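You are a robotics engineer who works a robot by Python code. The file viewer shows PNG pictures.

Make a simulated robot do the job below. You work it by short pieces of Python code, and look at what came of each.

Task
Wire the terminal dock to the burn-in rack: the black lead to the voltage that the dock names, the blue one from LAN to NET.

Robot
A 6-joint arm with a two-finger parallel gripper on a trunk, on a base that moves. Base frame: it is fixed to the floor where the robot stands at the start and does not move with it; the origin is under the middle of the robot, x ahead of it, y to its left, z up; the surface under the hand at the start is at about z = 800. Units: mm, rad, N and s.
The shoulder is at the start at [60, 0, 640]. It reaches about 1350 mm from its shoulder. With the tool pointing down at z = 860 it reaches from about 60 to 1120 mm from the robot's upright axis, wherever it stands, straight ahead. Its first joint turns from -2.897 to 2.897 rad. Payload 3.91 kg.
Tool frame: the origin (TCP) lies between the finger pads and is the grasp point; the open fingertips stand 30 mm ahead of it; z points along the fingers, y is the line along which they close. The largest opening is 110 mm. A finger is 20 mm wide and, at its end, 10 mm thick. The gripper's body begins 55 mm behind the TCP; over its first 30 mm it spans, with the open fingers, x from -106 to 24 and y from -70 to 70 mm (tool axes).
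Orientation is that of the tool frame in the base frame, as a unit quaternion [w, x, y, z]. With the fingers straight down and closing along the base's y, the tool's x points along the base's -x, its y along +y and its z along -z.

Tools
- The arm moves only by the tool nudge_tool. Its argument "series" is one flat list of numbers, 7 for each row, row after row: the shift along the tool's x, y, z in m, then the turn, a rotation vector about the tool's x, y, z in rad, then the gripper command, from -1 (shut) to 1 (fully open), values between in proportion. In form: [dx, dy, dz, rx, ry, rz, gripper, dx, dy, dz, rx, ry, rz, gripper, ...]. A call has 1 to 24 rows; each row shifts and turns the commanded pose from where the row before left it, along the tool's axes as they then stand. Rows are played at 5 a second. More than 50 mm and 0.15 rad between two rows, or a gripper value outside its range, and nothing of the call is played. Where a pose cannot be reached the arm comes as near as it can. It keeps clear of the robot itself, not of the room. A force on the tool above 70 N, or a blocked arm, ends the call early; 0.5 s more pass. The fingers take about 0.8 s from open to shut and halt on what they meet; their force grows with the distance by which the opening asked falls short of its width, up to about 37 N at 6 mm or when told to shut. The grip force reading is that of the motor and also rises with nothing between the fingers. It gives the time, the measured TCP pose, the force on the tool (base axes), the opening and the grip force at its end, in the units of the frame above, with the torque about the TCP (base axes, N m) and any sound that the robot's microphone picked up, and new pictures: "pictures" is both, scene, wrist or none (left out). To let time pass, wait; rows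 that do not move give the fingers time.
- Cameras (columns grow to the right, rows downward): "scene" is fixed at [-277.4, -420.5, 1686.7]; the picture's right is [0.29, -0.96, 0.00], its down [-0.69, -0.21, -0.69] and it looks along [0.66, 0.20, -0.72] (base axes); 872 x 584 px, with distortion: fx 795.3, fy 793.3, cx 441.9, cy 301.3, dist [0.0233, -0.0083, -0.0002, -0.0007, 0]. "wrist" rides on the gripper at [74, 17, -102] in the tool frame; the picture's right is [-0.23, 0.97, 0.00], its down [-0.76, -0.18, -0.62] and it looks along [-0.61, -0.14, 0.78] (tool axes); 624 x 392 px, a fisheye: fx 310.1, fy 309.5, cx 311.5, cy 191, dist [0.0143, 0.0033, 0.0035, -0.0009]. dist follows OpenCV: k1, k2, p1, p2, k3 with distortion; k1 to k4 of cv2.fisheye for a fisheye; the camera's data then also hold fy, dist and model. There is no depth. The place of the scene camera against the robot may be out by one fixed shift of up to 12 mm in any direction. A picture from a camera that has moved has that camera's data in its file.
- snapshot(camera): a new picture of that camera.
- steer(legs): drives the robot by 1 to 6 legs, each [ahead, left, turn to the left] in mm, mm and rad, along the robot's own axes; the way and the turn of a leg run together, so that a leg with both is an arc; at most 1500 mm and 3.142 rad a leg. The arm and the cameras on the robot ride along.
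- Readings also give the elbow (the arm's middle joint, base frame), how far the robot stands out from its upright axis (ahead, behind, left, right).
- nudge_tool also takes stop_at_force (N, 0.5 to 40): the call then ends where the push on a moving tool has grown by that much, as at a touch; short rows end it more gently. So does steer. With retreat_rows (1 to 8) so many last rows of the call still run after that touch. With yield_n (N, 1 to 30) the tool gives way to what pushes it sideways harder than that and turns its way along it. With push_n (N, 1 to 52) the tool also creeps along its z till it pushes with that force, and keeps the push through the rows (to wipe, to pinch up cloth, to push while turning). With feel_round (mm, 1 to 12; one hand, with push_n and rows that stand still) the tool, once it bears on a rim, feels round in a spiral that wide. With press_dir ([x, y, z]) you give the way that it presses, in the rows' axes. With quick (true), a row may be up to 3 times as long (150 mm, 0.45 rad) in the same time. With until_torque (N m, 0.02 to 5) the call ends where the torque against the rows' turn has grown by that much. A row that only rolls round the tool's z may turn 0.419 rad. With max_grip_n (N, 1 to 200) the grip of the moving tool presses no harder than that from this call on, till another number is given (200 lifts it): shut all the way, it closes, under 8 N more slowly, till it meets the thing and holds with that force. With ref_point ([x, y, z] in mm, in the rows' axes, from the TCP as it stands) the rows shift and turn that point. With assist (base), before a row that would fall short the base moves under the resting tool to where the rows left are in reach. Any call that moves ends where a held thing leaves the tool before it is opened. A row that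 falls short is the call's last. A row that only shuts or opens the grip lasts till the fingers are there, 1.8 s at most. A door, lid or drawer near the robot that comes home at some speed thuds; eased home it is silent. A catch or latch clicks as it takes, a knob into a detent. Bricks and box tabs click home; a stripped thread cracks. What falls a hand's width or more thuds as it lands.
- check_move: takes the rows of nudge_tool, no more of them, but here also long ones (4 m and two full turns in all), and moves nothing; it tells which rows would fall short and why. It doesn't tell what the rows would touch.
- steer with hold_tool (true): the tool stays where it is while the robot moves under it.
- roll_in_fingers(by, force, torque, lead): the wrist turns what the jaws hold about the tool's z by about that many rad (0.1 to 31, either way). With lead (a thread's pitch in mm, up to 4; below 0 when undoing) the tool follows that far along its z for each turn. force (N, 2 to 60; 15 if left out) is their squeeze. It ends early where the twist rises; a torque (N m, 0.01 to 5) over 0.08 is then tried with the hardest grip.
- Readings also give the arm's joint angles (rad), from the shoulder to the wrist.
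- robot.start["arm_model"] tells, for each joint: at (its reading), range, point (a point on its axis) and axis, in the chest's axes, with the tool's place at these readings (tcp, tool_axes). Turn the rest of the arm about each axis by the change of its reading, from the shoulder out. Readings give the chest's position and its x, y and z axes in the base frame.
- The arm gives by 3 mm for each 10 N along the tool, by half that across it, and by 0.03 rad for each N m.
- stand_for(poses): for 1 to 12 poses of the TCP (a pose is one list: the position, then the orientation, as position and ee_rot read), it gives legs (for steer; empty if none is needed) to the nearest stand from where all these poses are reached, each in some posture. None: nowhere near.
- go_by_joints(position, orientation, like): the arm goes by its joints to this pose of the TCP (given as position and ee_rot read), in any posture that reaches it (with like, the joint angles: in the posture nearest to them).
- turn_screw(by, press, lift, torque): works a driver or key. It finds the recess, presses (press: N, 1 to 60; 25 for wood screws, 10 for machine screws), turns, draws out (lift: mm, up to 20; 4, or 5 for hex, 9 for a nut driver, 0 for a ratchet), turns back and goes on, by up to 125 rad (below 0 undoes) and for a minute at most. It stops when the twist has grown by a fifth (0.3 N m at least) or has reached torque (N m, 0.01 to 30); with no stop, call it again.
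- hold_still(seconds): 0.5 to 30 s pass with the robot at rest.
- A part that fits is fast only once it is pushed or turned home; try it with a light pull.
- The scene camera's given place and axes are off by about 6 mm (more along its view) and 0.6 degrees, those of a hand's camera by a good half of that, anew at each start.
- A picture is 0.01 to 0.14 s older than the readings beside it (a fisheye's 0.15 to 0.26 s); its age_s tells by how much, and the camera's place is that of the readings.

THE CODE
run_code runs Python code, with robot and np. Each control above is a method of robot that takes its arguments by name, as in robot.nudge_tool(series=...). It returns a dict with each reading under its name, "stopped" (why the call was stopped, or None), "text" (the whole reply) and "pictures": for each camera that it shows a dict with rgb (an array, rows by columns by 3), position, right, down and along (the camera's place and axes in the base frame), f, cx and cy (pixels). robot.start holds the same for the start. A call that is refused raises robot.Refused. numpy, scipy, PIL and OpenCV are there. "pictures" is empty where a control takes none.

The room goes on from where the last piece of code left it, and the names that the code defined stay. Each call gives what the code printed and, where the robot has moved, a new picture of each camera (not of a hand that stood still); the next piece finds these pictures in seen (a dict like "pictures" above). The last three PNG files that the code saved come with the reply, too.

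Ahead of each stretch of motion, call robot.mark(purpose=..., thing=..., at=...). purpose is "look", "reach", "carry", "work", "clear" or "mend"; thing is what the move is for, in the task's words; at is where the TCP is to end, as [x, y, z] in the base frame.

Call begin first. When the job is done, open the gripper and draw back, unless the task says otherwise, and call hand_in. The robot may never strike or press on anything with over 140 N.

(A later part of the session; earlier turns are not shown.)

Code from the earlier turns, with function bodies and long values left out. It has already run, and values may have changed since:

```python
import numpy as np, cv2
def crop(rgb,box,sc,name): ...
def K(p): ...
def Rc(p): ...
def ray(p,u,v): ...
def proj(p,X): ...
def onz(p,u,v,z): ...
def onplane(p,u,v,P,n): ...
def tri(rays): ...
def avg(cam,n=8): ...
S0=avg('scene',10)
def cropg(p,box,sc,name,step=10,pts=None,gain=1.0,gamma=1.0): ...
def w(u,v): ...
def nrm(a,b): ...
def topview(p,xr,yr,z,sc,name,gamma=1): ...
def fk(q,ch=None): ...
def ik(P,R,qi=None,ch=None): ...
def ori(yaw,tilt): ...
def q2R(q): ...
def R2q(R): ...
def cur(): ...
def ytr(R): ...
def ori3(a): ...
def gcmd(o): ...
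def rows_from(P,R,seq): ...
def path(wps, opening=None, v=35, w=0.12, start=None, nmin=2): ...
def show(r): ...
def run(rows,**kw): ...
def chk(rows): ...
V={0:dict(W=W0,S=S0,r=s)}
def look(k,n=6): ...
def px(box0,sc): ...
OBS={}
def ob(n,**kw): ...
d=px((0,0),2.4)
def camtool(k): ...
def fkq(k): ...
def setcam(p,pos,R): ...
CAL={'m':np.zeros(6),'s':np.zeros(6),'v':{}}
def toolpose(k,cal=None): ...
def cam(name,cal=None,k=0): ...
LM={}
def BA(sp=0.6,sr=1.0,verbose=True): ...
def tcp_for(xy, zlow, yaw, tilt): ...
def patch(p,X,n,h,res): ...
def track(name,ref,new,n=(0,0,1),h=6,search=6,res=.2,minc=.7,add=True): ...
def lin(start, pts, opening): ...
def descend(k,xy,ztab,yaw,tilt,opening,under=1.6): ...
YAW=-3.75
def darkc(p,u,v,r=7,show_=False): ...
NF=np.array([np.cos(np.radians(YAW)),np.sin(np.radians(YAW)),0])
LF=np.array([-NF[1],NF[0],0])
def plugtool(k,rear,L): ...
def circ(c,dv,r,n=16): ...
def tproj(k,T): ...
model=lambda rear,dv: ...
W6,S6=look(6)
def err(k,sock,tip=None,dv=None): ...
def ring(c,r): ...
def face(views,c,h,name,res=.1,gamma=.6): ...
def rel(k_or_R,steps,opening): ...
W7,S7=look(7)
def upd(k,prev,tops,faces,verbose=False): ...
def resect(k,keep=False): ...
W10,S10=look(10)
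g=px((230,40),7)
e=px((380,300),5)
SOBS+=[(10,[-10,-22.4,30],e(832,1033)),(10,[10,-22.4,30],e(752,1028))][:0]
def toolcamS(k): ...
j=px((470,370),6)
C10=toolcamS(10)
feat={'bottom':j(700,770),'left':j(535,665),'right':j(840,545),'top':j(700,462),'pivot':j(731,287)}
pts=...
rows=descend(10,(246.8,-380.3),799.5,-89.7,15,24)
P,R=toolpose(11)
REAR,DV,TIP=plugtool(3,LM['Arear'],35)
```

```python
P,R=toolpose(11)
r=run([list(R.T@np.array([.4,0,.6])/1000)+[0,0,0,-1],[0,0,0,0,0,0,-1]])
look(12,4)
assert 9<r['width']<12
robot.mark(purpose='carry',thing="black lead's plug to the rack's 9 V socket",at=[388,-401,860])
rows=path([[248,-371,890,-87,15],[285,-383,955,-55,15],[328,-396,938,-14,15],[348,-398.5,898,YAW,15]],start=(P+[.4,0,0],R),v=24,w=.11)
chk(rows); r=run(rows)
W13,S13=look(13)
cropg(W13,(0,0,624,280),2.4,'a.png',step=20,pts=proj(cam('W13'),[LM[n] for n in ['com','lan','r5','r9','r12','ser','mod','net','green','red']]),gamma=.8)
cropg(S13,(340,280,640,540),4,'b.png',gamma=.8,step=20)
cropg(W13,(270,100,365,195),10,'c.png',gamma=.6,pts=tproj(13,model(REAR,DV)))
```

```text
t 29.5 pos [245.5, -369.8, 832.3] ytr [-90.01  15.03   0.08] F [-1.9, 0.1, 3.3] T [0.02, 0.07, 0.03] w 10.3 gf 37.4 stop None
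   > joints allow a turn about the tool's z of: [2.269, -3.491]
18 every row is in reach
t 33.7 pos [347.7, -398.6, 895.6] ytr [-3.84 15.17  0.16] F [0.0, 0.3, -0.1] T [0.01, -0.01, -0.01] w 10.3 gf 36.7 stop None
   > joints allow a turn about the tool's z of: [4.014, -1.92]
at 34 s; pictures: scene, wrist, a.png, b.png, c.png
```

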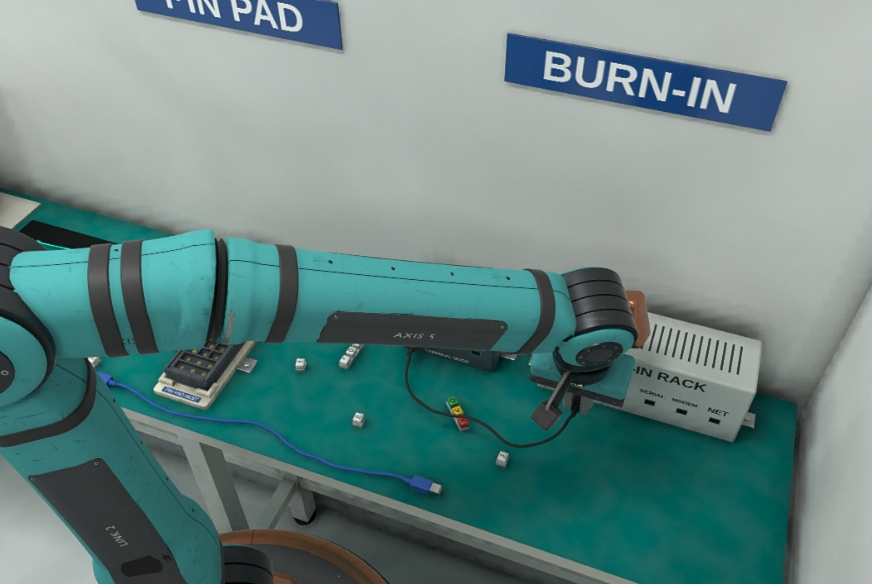

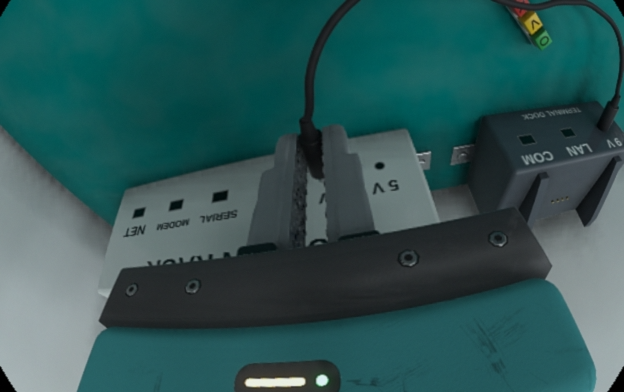

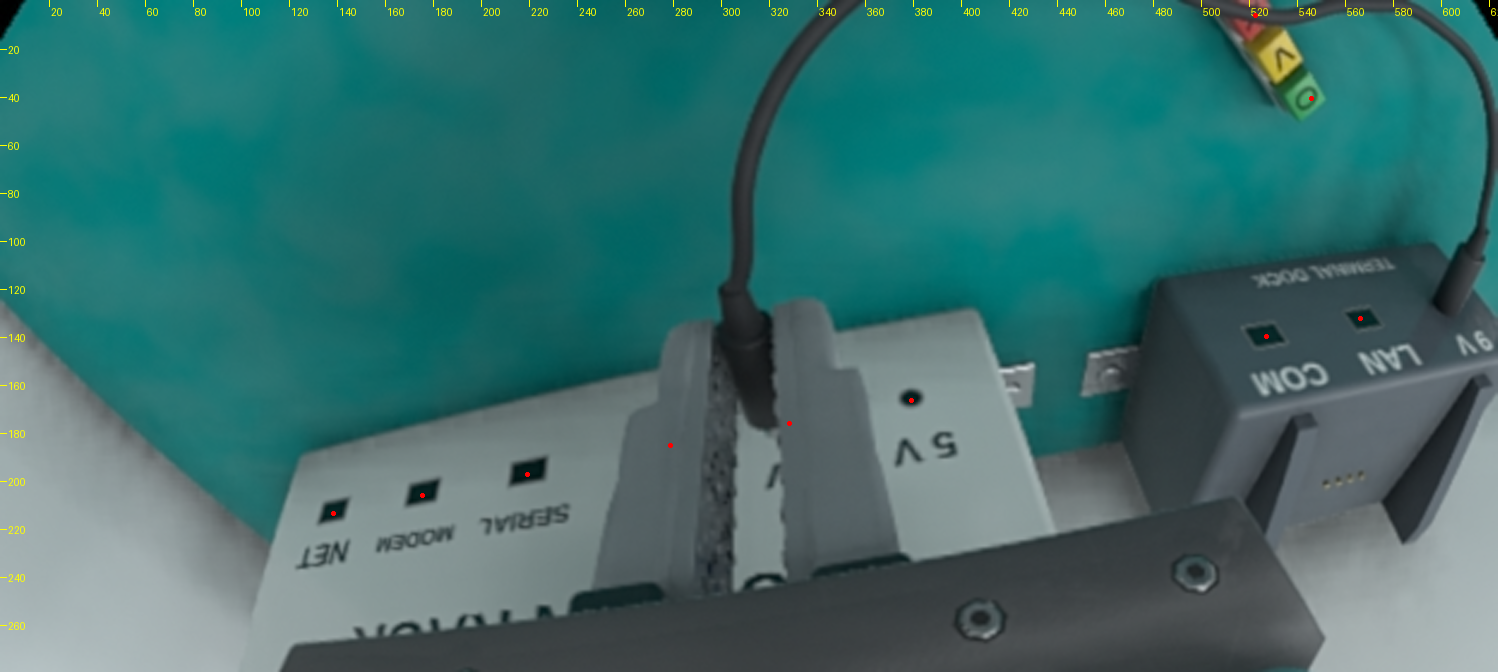

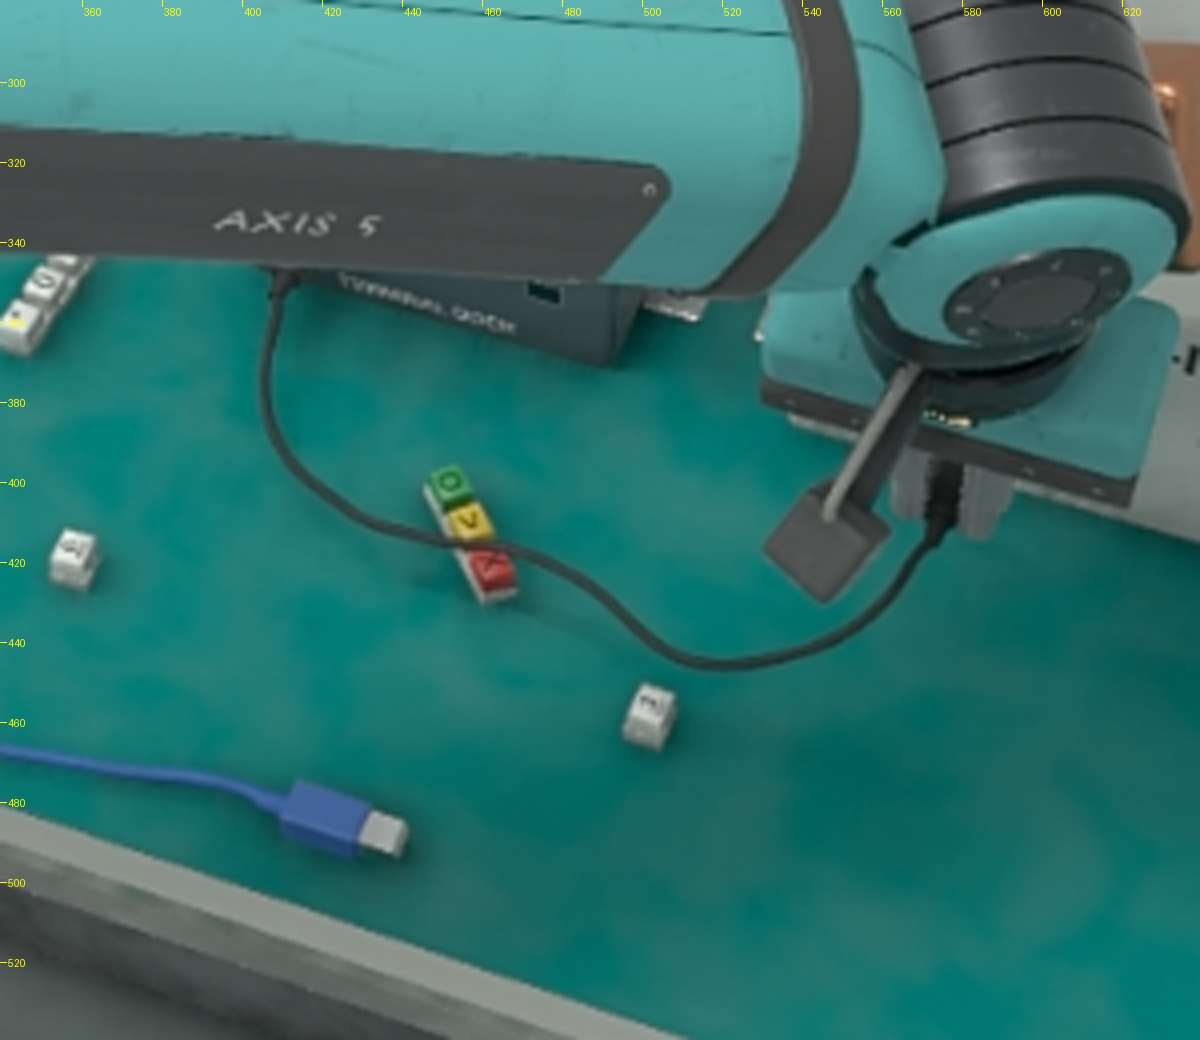

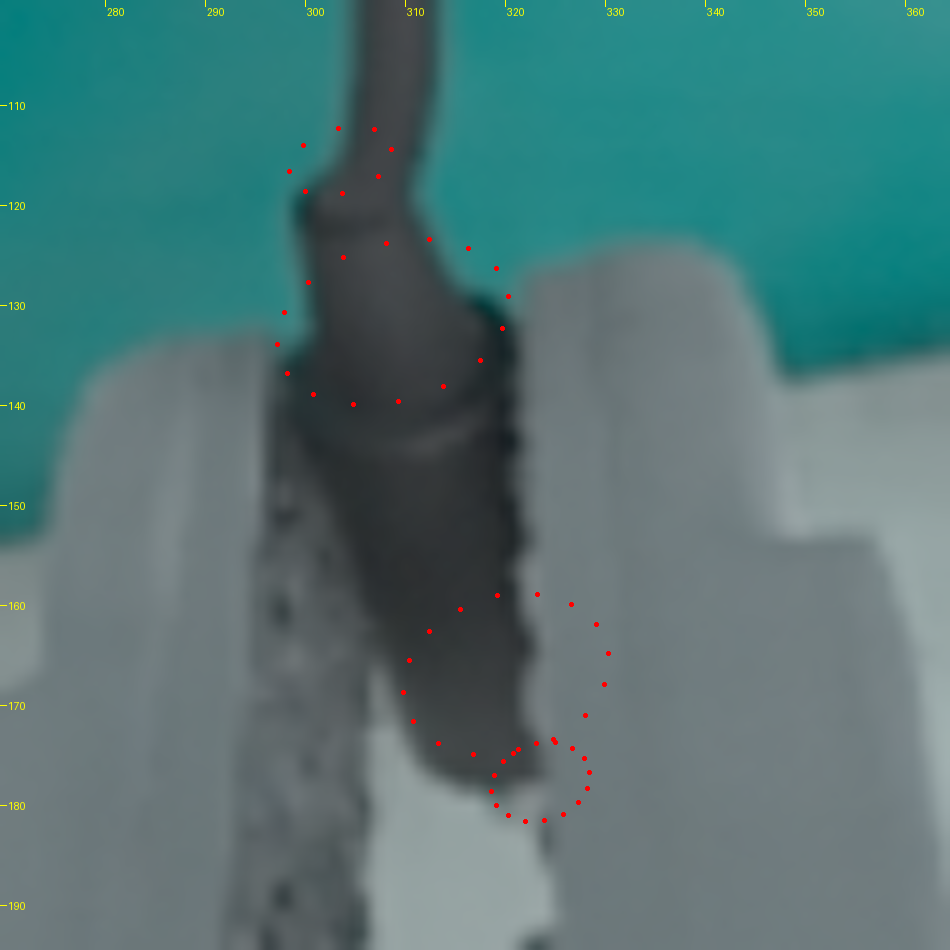

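```python
for n,(X,Y),rr in [('r5',(911,398),9),('ser',(528,471),13),('mod',(423,493),12),('net',(334,511),11),('com',(1263,335),12),('lan',(1362,318),11)]:
    c_,ar=darkc(W13,*d(X,Y),r=rr); OBS[n]['W13']=c_; print(n,np.array(c_),d(X,Y))
OBS['lan']['W7']=darkc(W7,241,183,r=17)[0]; print(OBS['lan'])
track('green','W5','W13',h=4.5); track('yellow','W5','W13',h=4.5)
BA(sp=.9); 
for n in ['lan','com','r5','r9','r12','ser','mod','net']: print(n,LM[n],LM[n]@NF,LM[n]@LF)
REAR,DV,TIPA=plugtool(3,LM['Arear'],35)
LM['d9']=LM['lan']+44*LF
print('A seated:'); err(9,LM['d9'],TIPA); err(7,LM['d9'],TIPA)
TIP=TIPA+2.3*DV
err(13,LM['r9'])
Rt=ori(YAW,15.1); T=LM['r9']-[0,0,.7]-7*NF-Rt@TIP; print(T)
rows=path([list(T-10*NF+[0,0,3])+[YAW,15.1],list(T)+[YAW,15.1]],start=toolpose(13),v=12)
chk(rows); r=run(rows)
upd(14,13,[],['r5','ser','mod','net','com','lan'],verbose=True); BA(sp=.9,verbose=False)
err(14,LM['r9'])
cropg(V[14]['W'],(0,0,624,280),2.4,'a.png',step=20,gamma=.8)
cropg(V[14]['W'],(285,105,350,205),11,'b.png',gamma=.7,pts=np.r_[proj(cam('W14'),ring(LM['r9'],3.3))])
face(['S','W10','W14'],LM['r9'],(65,16),'c.png',gamma=.8)
```

```text
r5 [379.17 165.34] (379.08333333333337, 165.33333333333334)
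ser [219.73 195.91] (219.5, 195.75)
mod [175.79 204.69] (175.75, 204.91666666666669)
net [138.62 212.36] (138.66666666666669, 212.41666666666669)
com [526.51 139.23] (525.75, 139.08333333333334)
lan [567.44 132.29] (567.0, 132.0)
{'S': (np.float64(446.3462396978022), np.float64(344.4793956043956)), 'W13': (np.float64(567.4416165114694), np.float64(132.2870911878265)), 'W7': (np.float64(241.43519358741682), np.float64(182.40359384452512))}
green W5 W13 ncc 0.87 d 1.6 0.4 [544.02  40.33]
yellow W5 W13 ncc 0.78 d 0.8 0.4 [533.99  23.23]
S rms 0.24 []
W0 rms 0.22 []
W1 rms 0.15 []
W2 rms 0.18 []
W3 rms 0.13 []
W4 rms 0.14 []
W5 rms 0.11 []
W6 rms 0.11 []
W7 rms 0.14 []
W10 rms 0.14 []
W11 rms 0.12 []
W13 rms 0.06 []
  tool W0 [10, np.float64(-55.6), 30] [-0.22 -0.5 ]
  tool W0 [-10, np.float64(-55.6), 30] [1.32 0.28]
  tool W0 [10, np.float64(55.6), 30] [-1.02  0.24]
  tool W0 [-10, np.float64(55.6), 30] [-1.07  0.64]
  tool W1 [10, np.float64(-15.4), 30] [ 0.25 -0.7 ]
  tool W1 [10, np.float64(15.4), 30] [ 0.   -0.48]
  tool W2 [10, np.float64(-12.4), 30] [ 0.52 -0.32]
  tool W2 [10, np.float64(12.4), 30] [-0.38 -0.32]
  tool W2 [-10, np.float64(-12.4), 30] [0.65 1.75]
  toolS 0 [10, -55, 30] [-0.81  0.18]
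  toolS 0 [10, 55, 30] [-0.13 -0.03]
  toolS 0 [-10, 55, 30] [ 0.53 -1.06]
{'m': array([ 2.65, -0.09, -1.86,  1.68,  0.88,  3.06]), 's': array([ -6.03,  11.29,  -0.49,   1.44, -10.43,  -6.52]), 'v': {0: array([ 0.19, -0.82,  0.07, -0.76,  0.  ,  0.26]), 1: array([ 1.  , -0.27, -0.46,  0.1 , -0.03, -0.03]), 2: array([ 0.52,  0.37,  1.72,  0.07,  0.11, -0.21]), 3: array([-0.07,  0.36, -0.33, -0.36,  0.14, -0.01]), 4: array([ 0.02,  0.54, -0.11, -0.32,  0.06,  0.22]), 5: array([-0.68, -0.06,  0.13,  0.93, -0.23, -1.65]), 6: array([-1.76, -0.1 ,  0.9 , -0.16,  0.01,  0.21]), 7: array([-1.12,  0.5 , -1.41,  0.32, -0.26,  0.54]), 10: array([ 1.11, -2.1 , -0.43, -0.04,  0.26,  0.01]), 11: array([ 0.72,  1.13, -0.83,  0.09,  0.16,  0.24]), 13: array([-0.2 , -0.24,  1.08, -0.22, -0.02,  0.25])}}
lan [ 431.15 -201.84  835.38] 443.4316591533022 -173.20445981980495
com [ 428.1  -245.66  835.46] 443.2533020621147 -217.13174272597178
r5 [ 419.87 -366.19  835.35] 442.9167475103033 -337.9430907529743
r9 [ 417.4  -403.06  835.26] 442.87083643312064 -374.89697653239256
r12 [ 414.96 -440.01  835.19] 442.8506722610386 -411.9269199562662
ser [ 411.74 -488.75  835.11] 442.8287387355412 -460.7744643856629
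mod [ 409.04 -530.75  834.86] 442.88097460346177 -502.8644803704537
net [ 406.5  -572.93  834.55] 443.10356212708666 -545.1181497535216
A seated:
to go: in -10.43 left -0.48 up 1.08 | axis left 0.05 deg up 0.19 deg [ 414.45 -156.04  860.52] [-3.62 15.29 -0.33]
to go: in -10.02 left 0.06 up 1.17 | axis left 0.08 deg up -0.58 deg [ 414.36 -156.67  860.83] [-3.64 14.52 -0.15]
to go: in 38.08 left -1.38 up -34.13 | axis left -0.13 deg up -0.05 deg [ 347.28 -397.09  895.74] [-3.93 15.05  0.19]
[ 378.18 -400.49  860.88]
6 every row is in reach
t 35.5 pos [379.6, -401.7, 862.1] ytr [-3.29 14.85 -0.5 ] F [0.7, -0.2, -0.7] T [0.0, 0.01, -0.01] w 10.3 gf 37.0 stop None
   > joints allow a turn about the tool's z of: [4.014, -1.92]
r5 W13 W14 ncc 1.00 d 0.4 0.6 [391.58 176.31]
ser W13 W14 ncc 1.00 d -0.4 0.4 [193.89 210.51]
mod W13 W14 ncc 1.00 d -0.6 0.4 [144.35 218.98]
net W13 W14 ncc 1.00 d -0.8 0.4 [104.8  225.85]
com W13 W14 ncc 0.98 d 1.4 0.6 [566.27 146.62]
lan W13 W14 ncc 0.99 d 1.6 0.6 [609.27 139.27]

['lan', 'com', 'r5', 'ser', 'mod', 'net']
to go: in 6.24 left 0.53 up 0.95 | axis left 0.38 deg up -0.33 deg [ 378.79 -401.03  860.86] [-3.27 14.78 -0.37]
at 36 s; pictures: scene, wrist, a.png, b.png, c.png
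```

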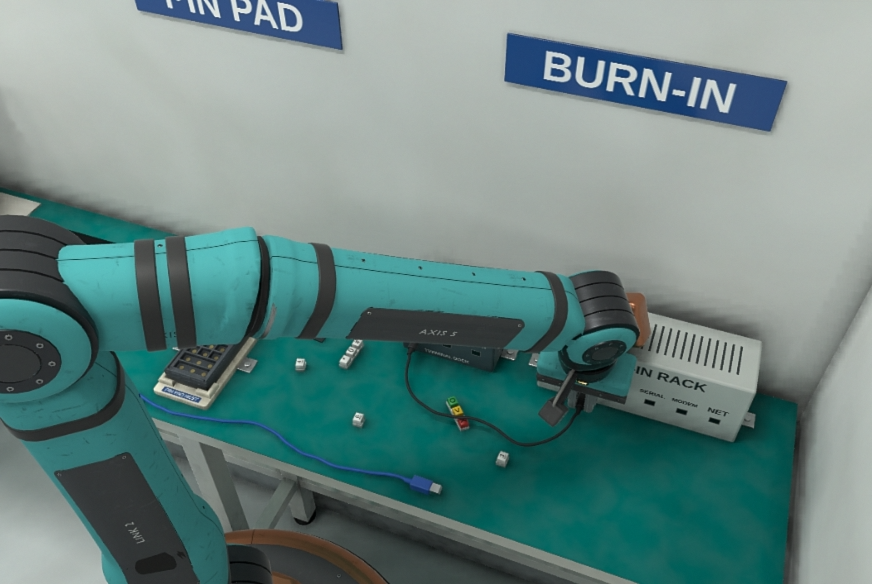

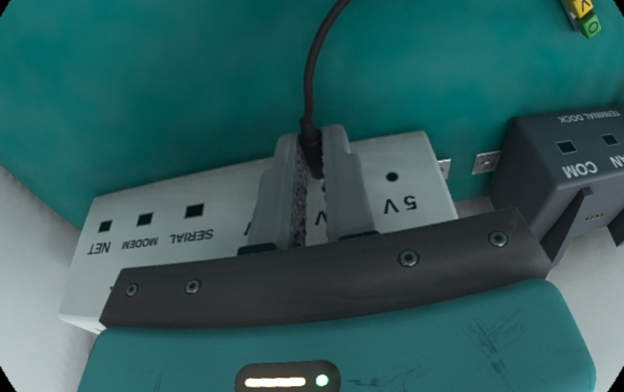

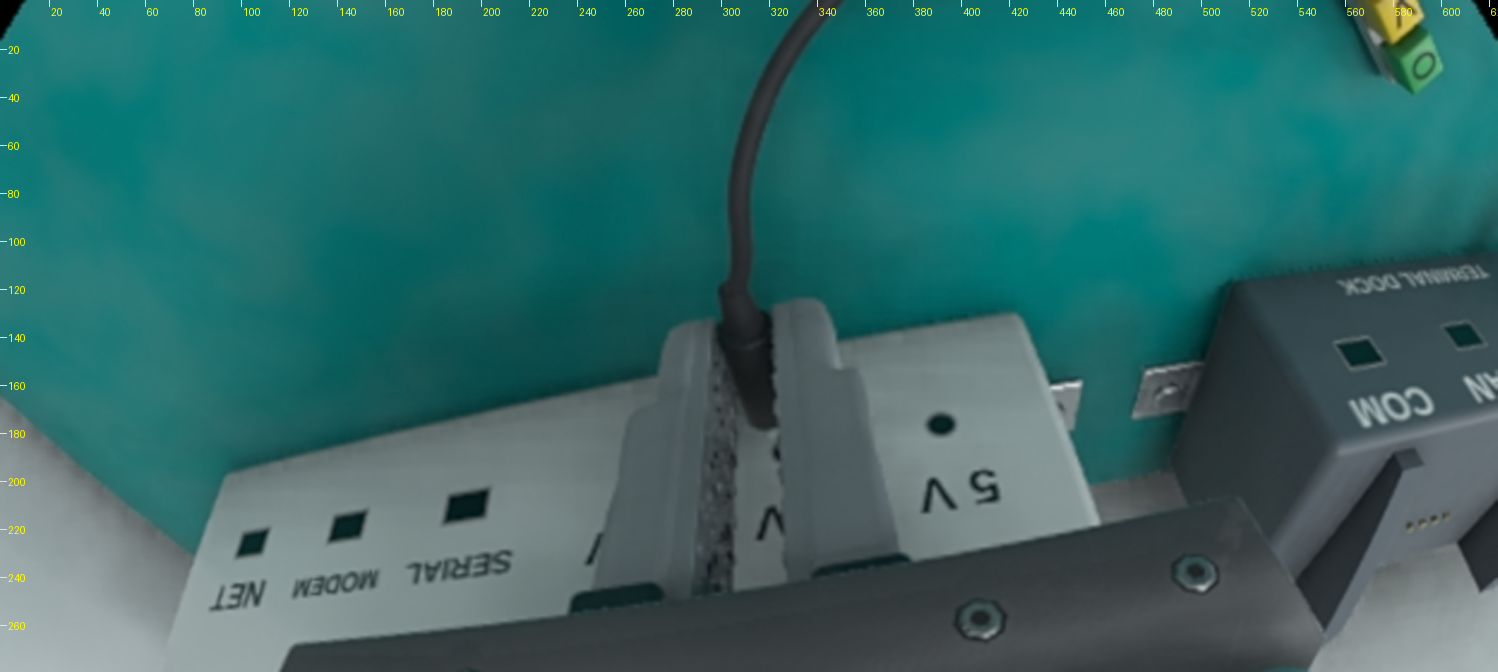

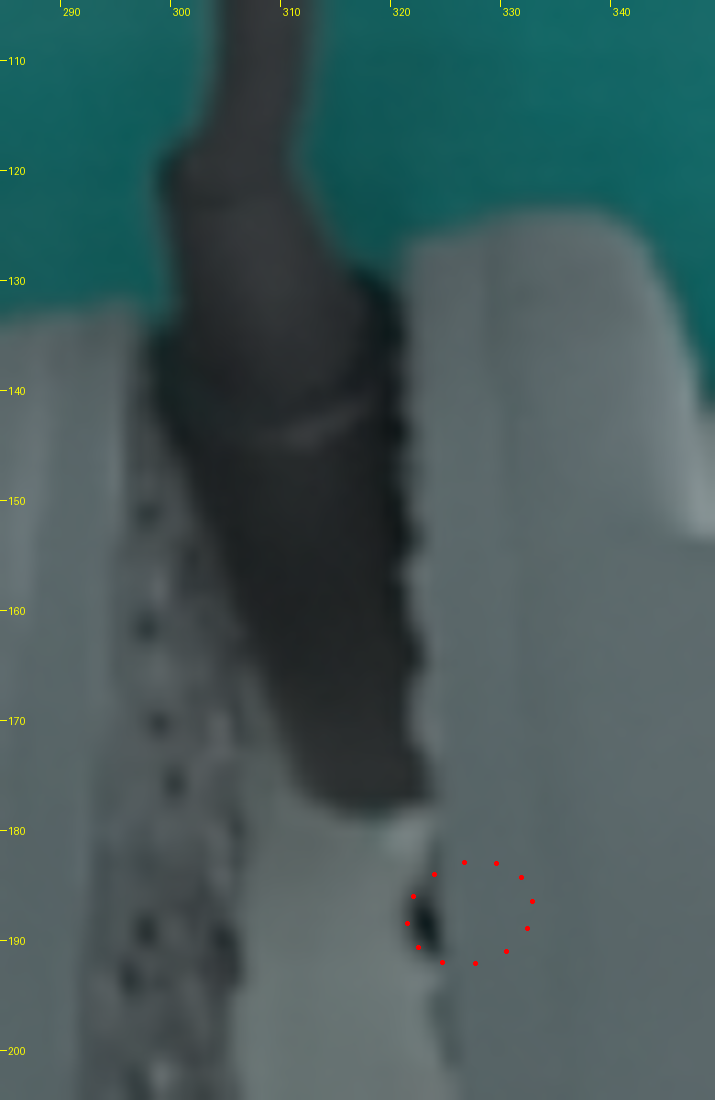

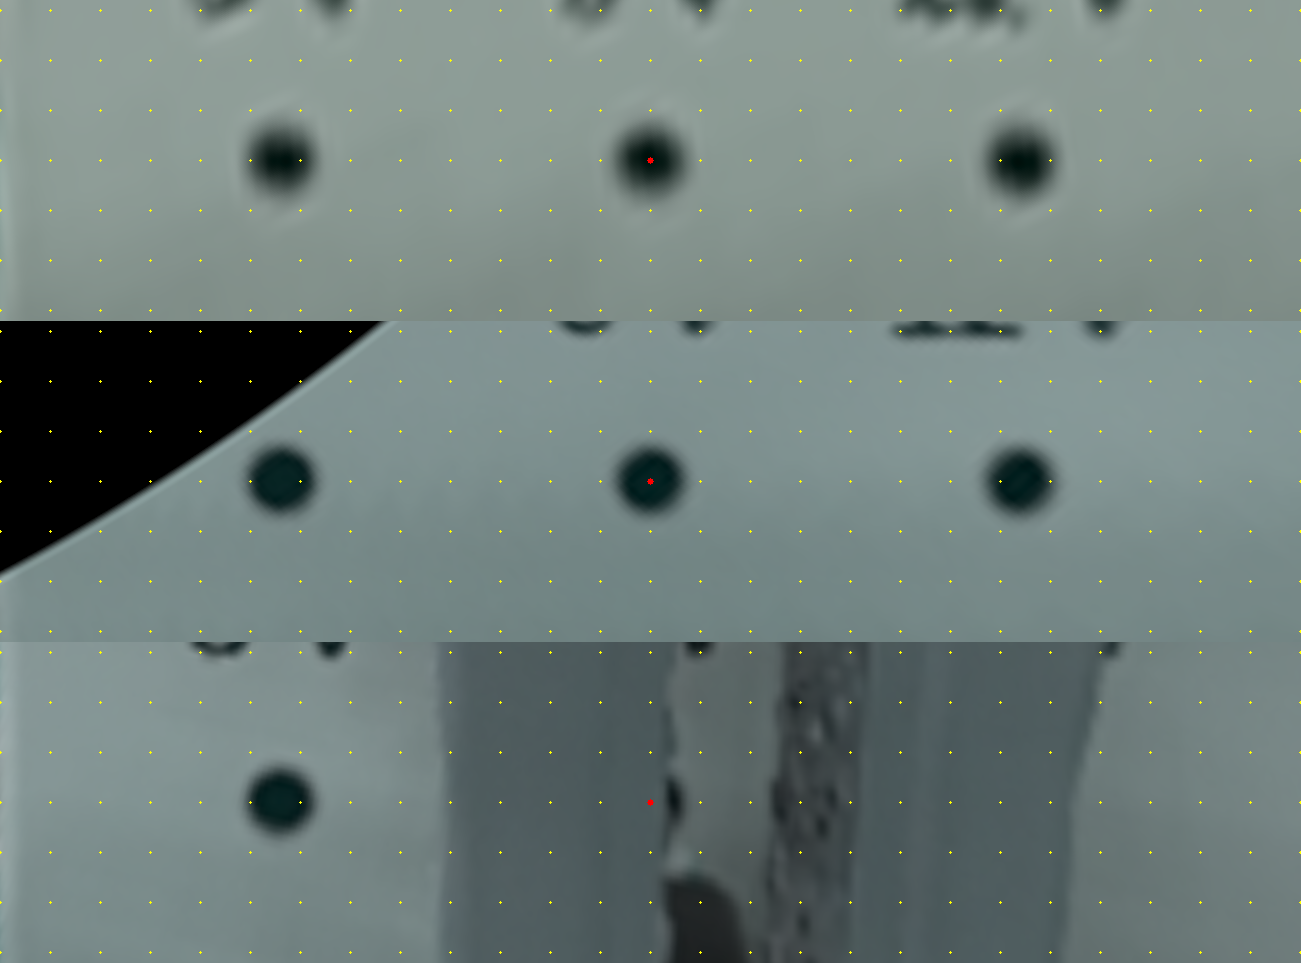

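```python
robot.mark(purpose='work',thing="push the black plug into the rack's 9 V socket",at=[395,-402,861])
rows=rel(14,[(2,.5,0),(2.3,0,0)]+[(1,0,0)]*14+[(0,0,0)]*2,0)
r=run(rows,stop_at_force=16)
upd(15,14,[],['r5','ser','mod','net','com']); resect(15)
err(15,LM['r9'])
cropg(V[15]['W'],(260,105,380,215),9,'a.png',gamma=.7)
```

```text
t 39.5 pos [395.3, -402.6, 862.0] ytr [-3.2  14.37 -0.29] F [-10.7, 4.6, 0.1] T [0.12, 0.21, 0.07] w 10.3 gf 37.0 stop None
   > mean force: [-9.49, 4.26, 0.57]
   > joints allow a turn about the tool's z of: [4.014, -1.92]
   > heard: snap
['com', 'r5', 'ser', 'mod', 'net']
resect rms 0.1
to go: in -9.78 left -0.33 up 0.92 | axis left 0.52 deg up -0.94 deg [ 395.11 -401.36  861.22] [-3.16 14.17 -0.27]
at 40 s; pictures: scene, wrist, a.png
```

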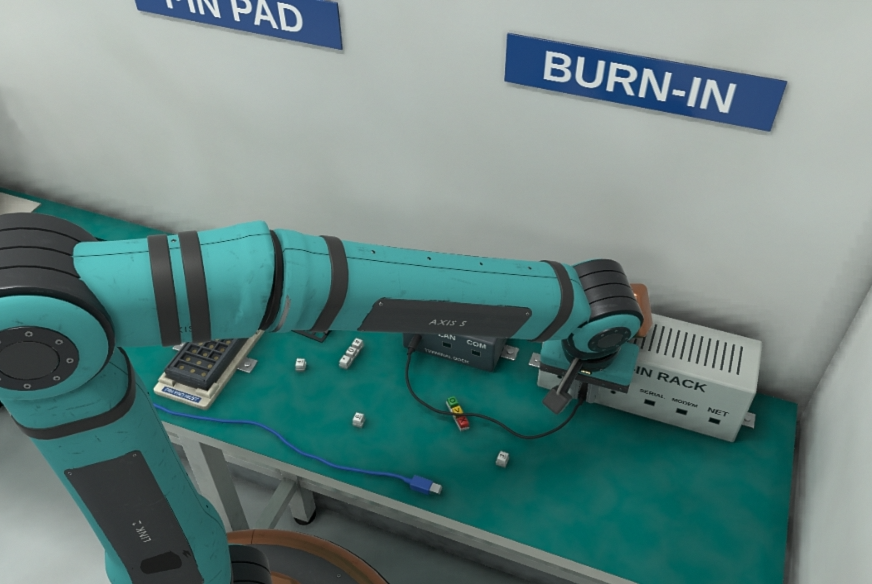

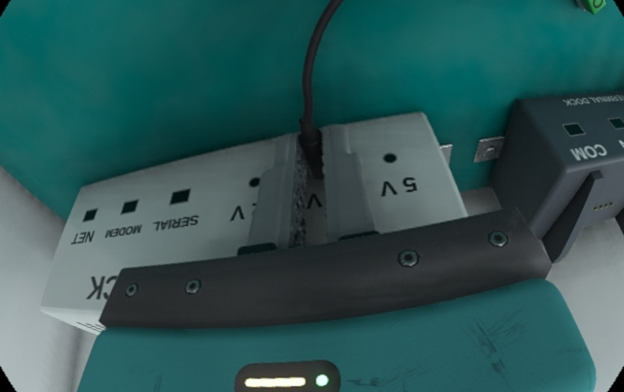

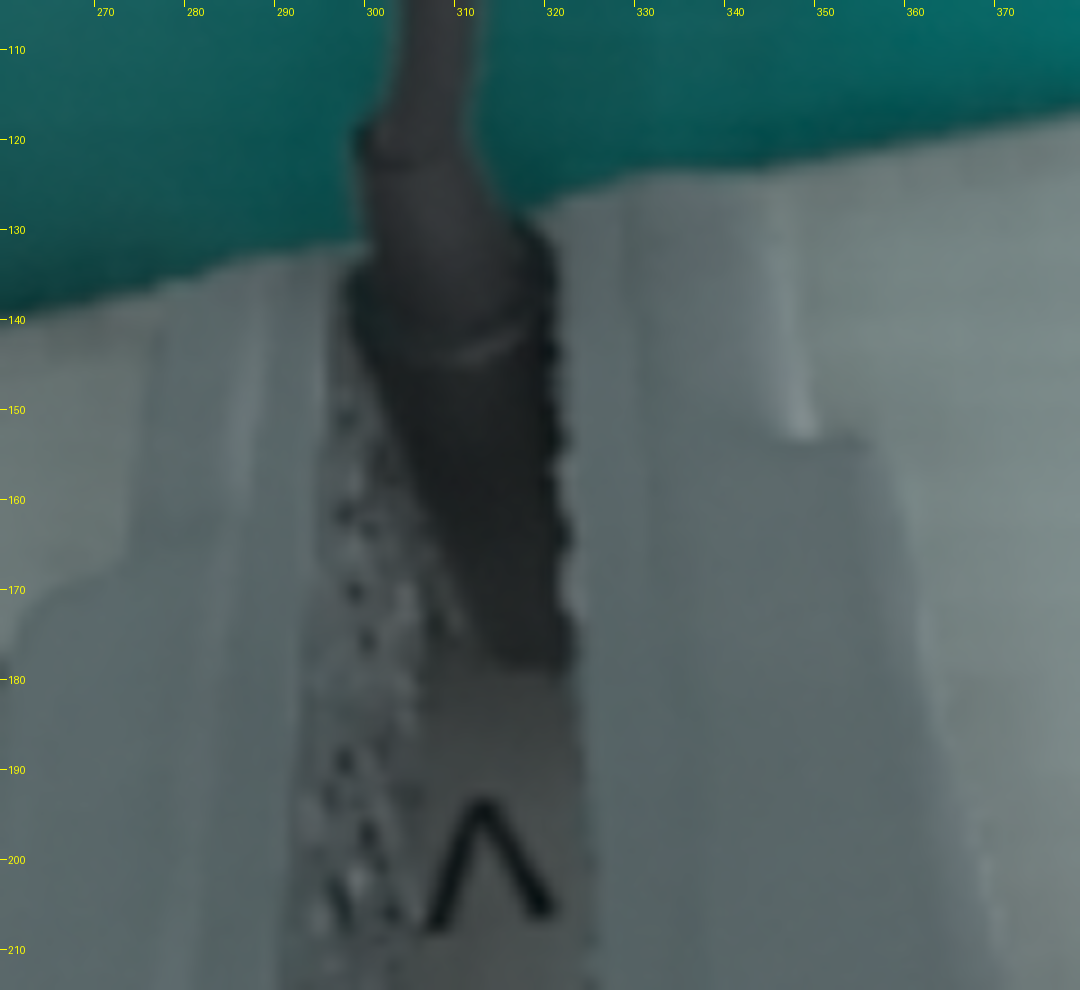

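```python
robot.mark(purpose='work',thing="light pull on the black plug in the rack",at=[395,-402,861])
r=run(rel(15,[(-1.4,.4,0),(-1.1,.3,0),(-.8,0,0),(-.6,0,0),(0,0,0),(0,0,0)],0),stop_at_force=13)
upd(16,14,[],['r5','ser','mod','net','com']); resect(16)
err(16,LM['r9'])
topview(cam('S',k=13),(150,480),(-720,400),803,1.35,'a.png',gamma=.8);
topview(cam('S',k=13),(190,320),(50,330),804,5,'b.png',gamma=.8);
topview(cam('S',k=16),(185,255),(-280,-185),809,12,'c.png',gamma=.8);
```

```text
t 40.9 pos [395.0, -402.4, 861.7] ytr [-3.27 14.96 -0.61] F [5.5, -1.6, -2.3] T [-0.04, -0.04, -0.05] w 10.3 gf 37.1 stop None
   > mean force: [3.84, -1.7, -2.28]
   > joints allow a turn about the tool's z of: [4.014, -1.92]
['com', 'r5', 'ser', 'mod', 'net']
resect rms 0.09
to go: in -10.06 left -0.30 up 0.83 | axis left 0.34 deg up -0.25 deg [ 395.08 -401.19  860.94] [-3.28 14.85 -0.51]
at 41 s; pictures: scene, wrist, a.png, b.png, c.png
```

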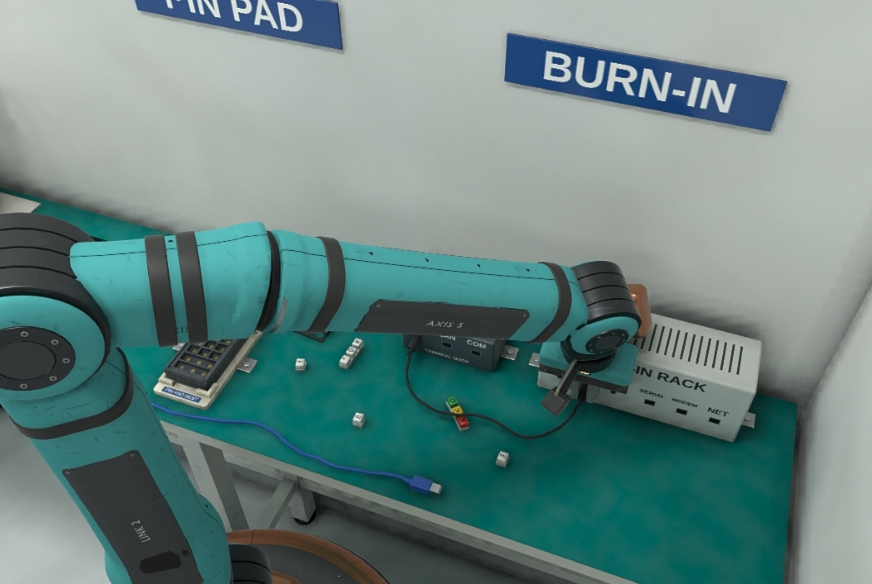

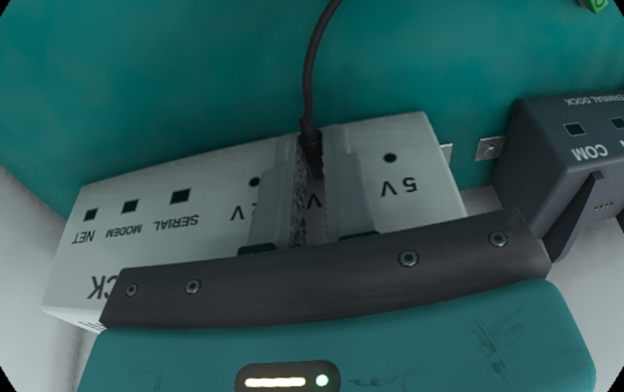

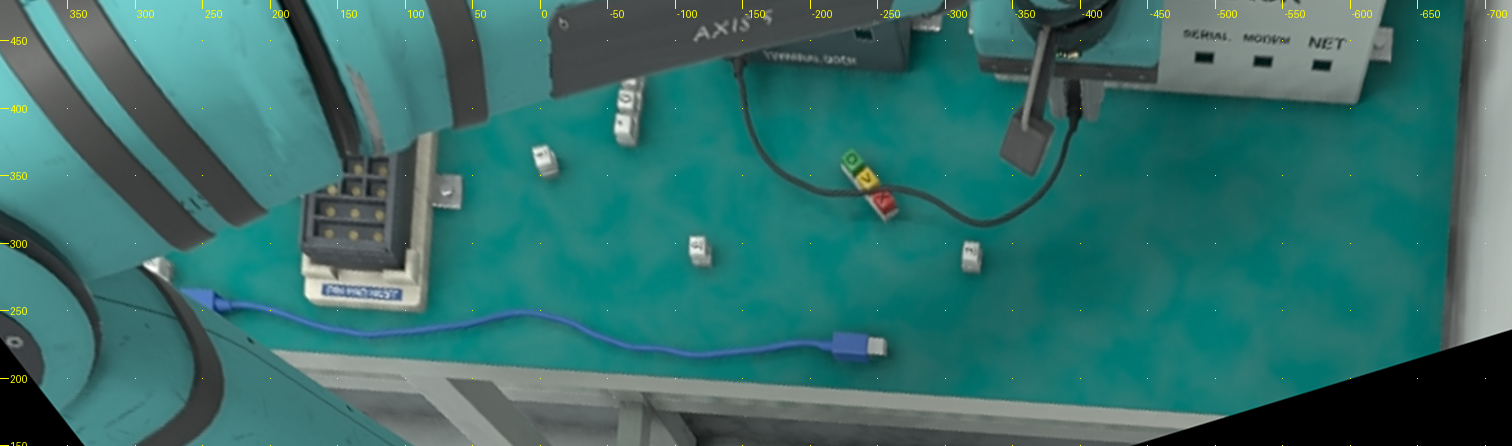

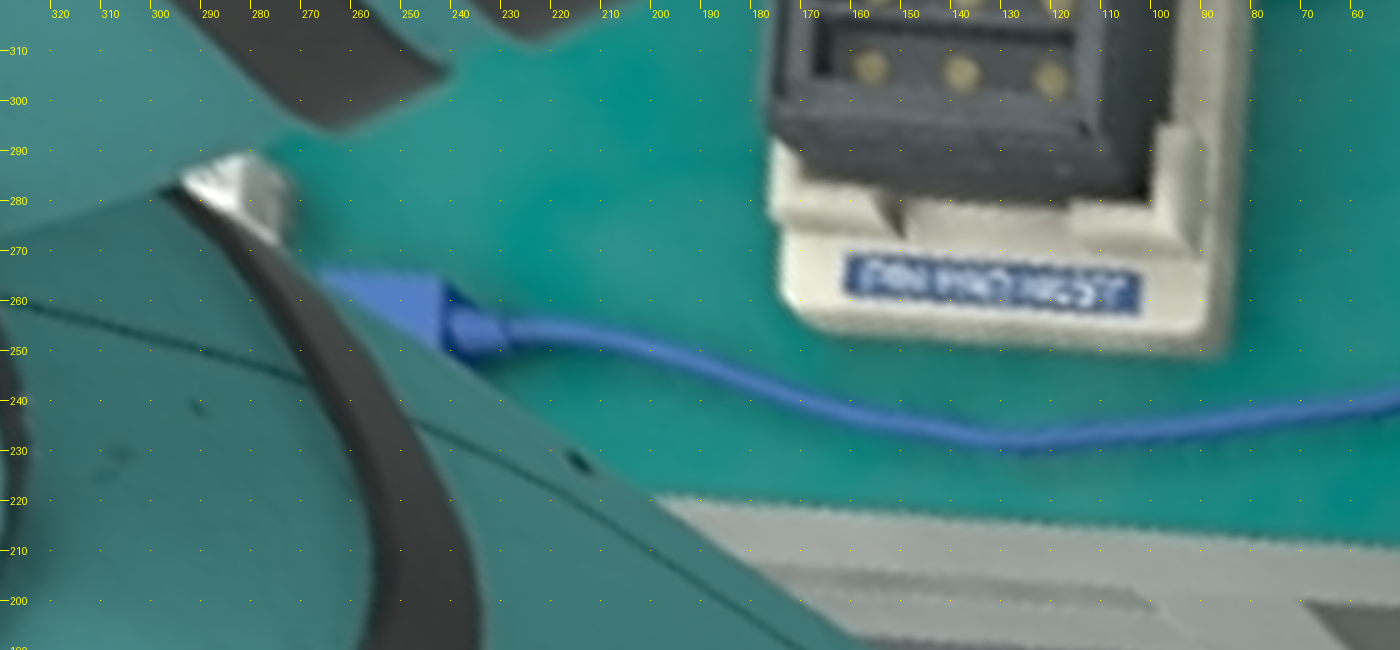

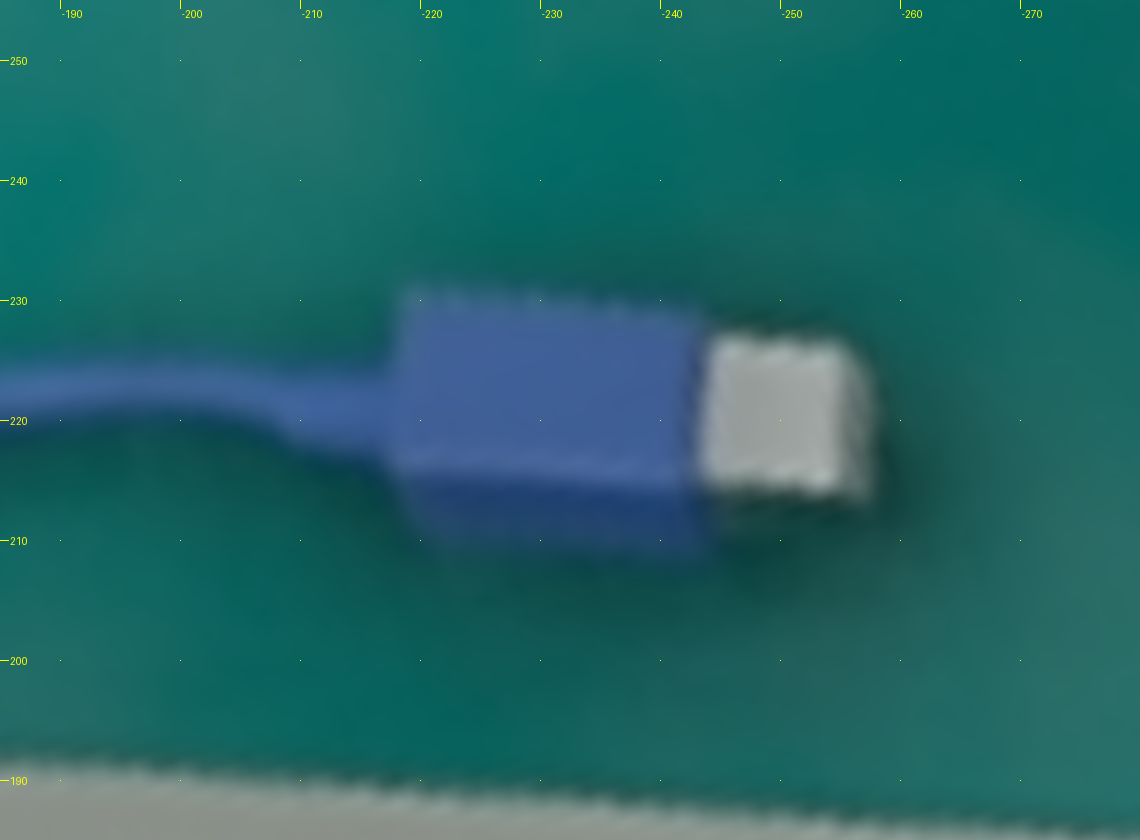

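```python
for uv in [(806,398),(835,345),(866,288)]:
    X=onplane(cam('S'),*uv,546*NF,NF); print('wall corner LF',X@LF,X[2])
P,R=toolpose(16)
T=tcp_for((222.3,-229),799.5+26,-93,15)
rows=path([[389,-401,888,YAW,15],[345,-385,930,-20,15],[250,-265,920,-76,15],list(T)+[-93,15]],opening=28,start=(P-1*NF,R),v=32,w=.125)
chk(rows)
robot.mark(purpose='clear',thing="black plug in the rack",at=[385,-401,895])
r=run([[0,0,0,0,0,0,gcmd(28)]])
robot.mark(purpose='reach',thing="blue lead, plug for NET",at=[223,-221,831])
r=run(rows)
W17,S17=look(17)
cropg(W17,(0,0,624,280),2.4,'a.png',step=20,pts=proj(cam('W17'),[LM[n] for n in ['r5','r9','r12','ser','mod','net','k3','green','red','yellow','com']]),gamma=.8)
cropg(W17,(260,60,370,180),9,'b.png',gamma=.7)
cropg(V[16]['S'],(395,462,450,502),20,'c.png',gamma=.7)
```

```text
wall corner LF -661.3941082288565 809.7881304657134
wall corner LF -661.7034834539189 920.5620454344989
wall corner LF -661.7207702217171 1022.8819699496457
16 every row is in reach
t 43.1 pos [395.1, -402.6, 861.9] ytr [-3.29 14.96 -0.49] F [0.1, 0.1, 0.1] T [0.01, 0.0, -0.04] w 28.6 gf 0.0 stop None
   > mean force: [0.45, 0.19, 0.15]
   > joints allow a turn about the tool's z of: [4.014, -1.92]
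t 47.6 pos [222.7, -222.7, 858.6] ytr [-92.98  14.87   0.31] F [-0.1, -0.3, 0.1] T [0.01, -0.02, 0.03] w 28.6 gf 0.1 stop None
   > joints allow a turn about the tool's z of: [2.094, -3.84]
at 48 s; pictures: scene, wrist, a.png, b.png, c.png
```

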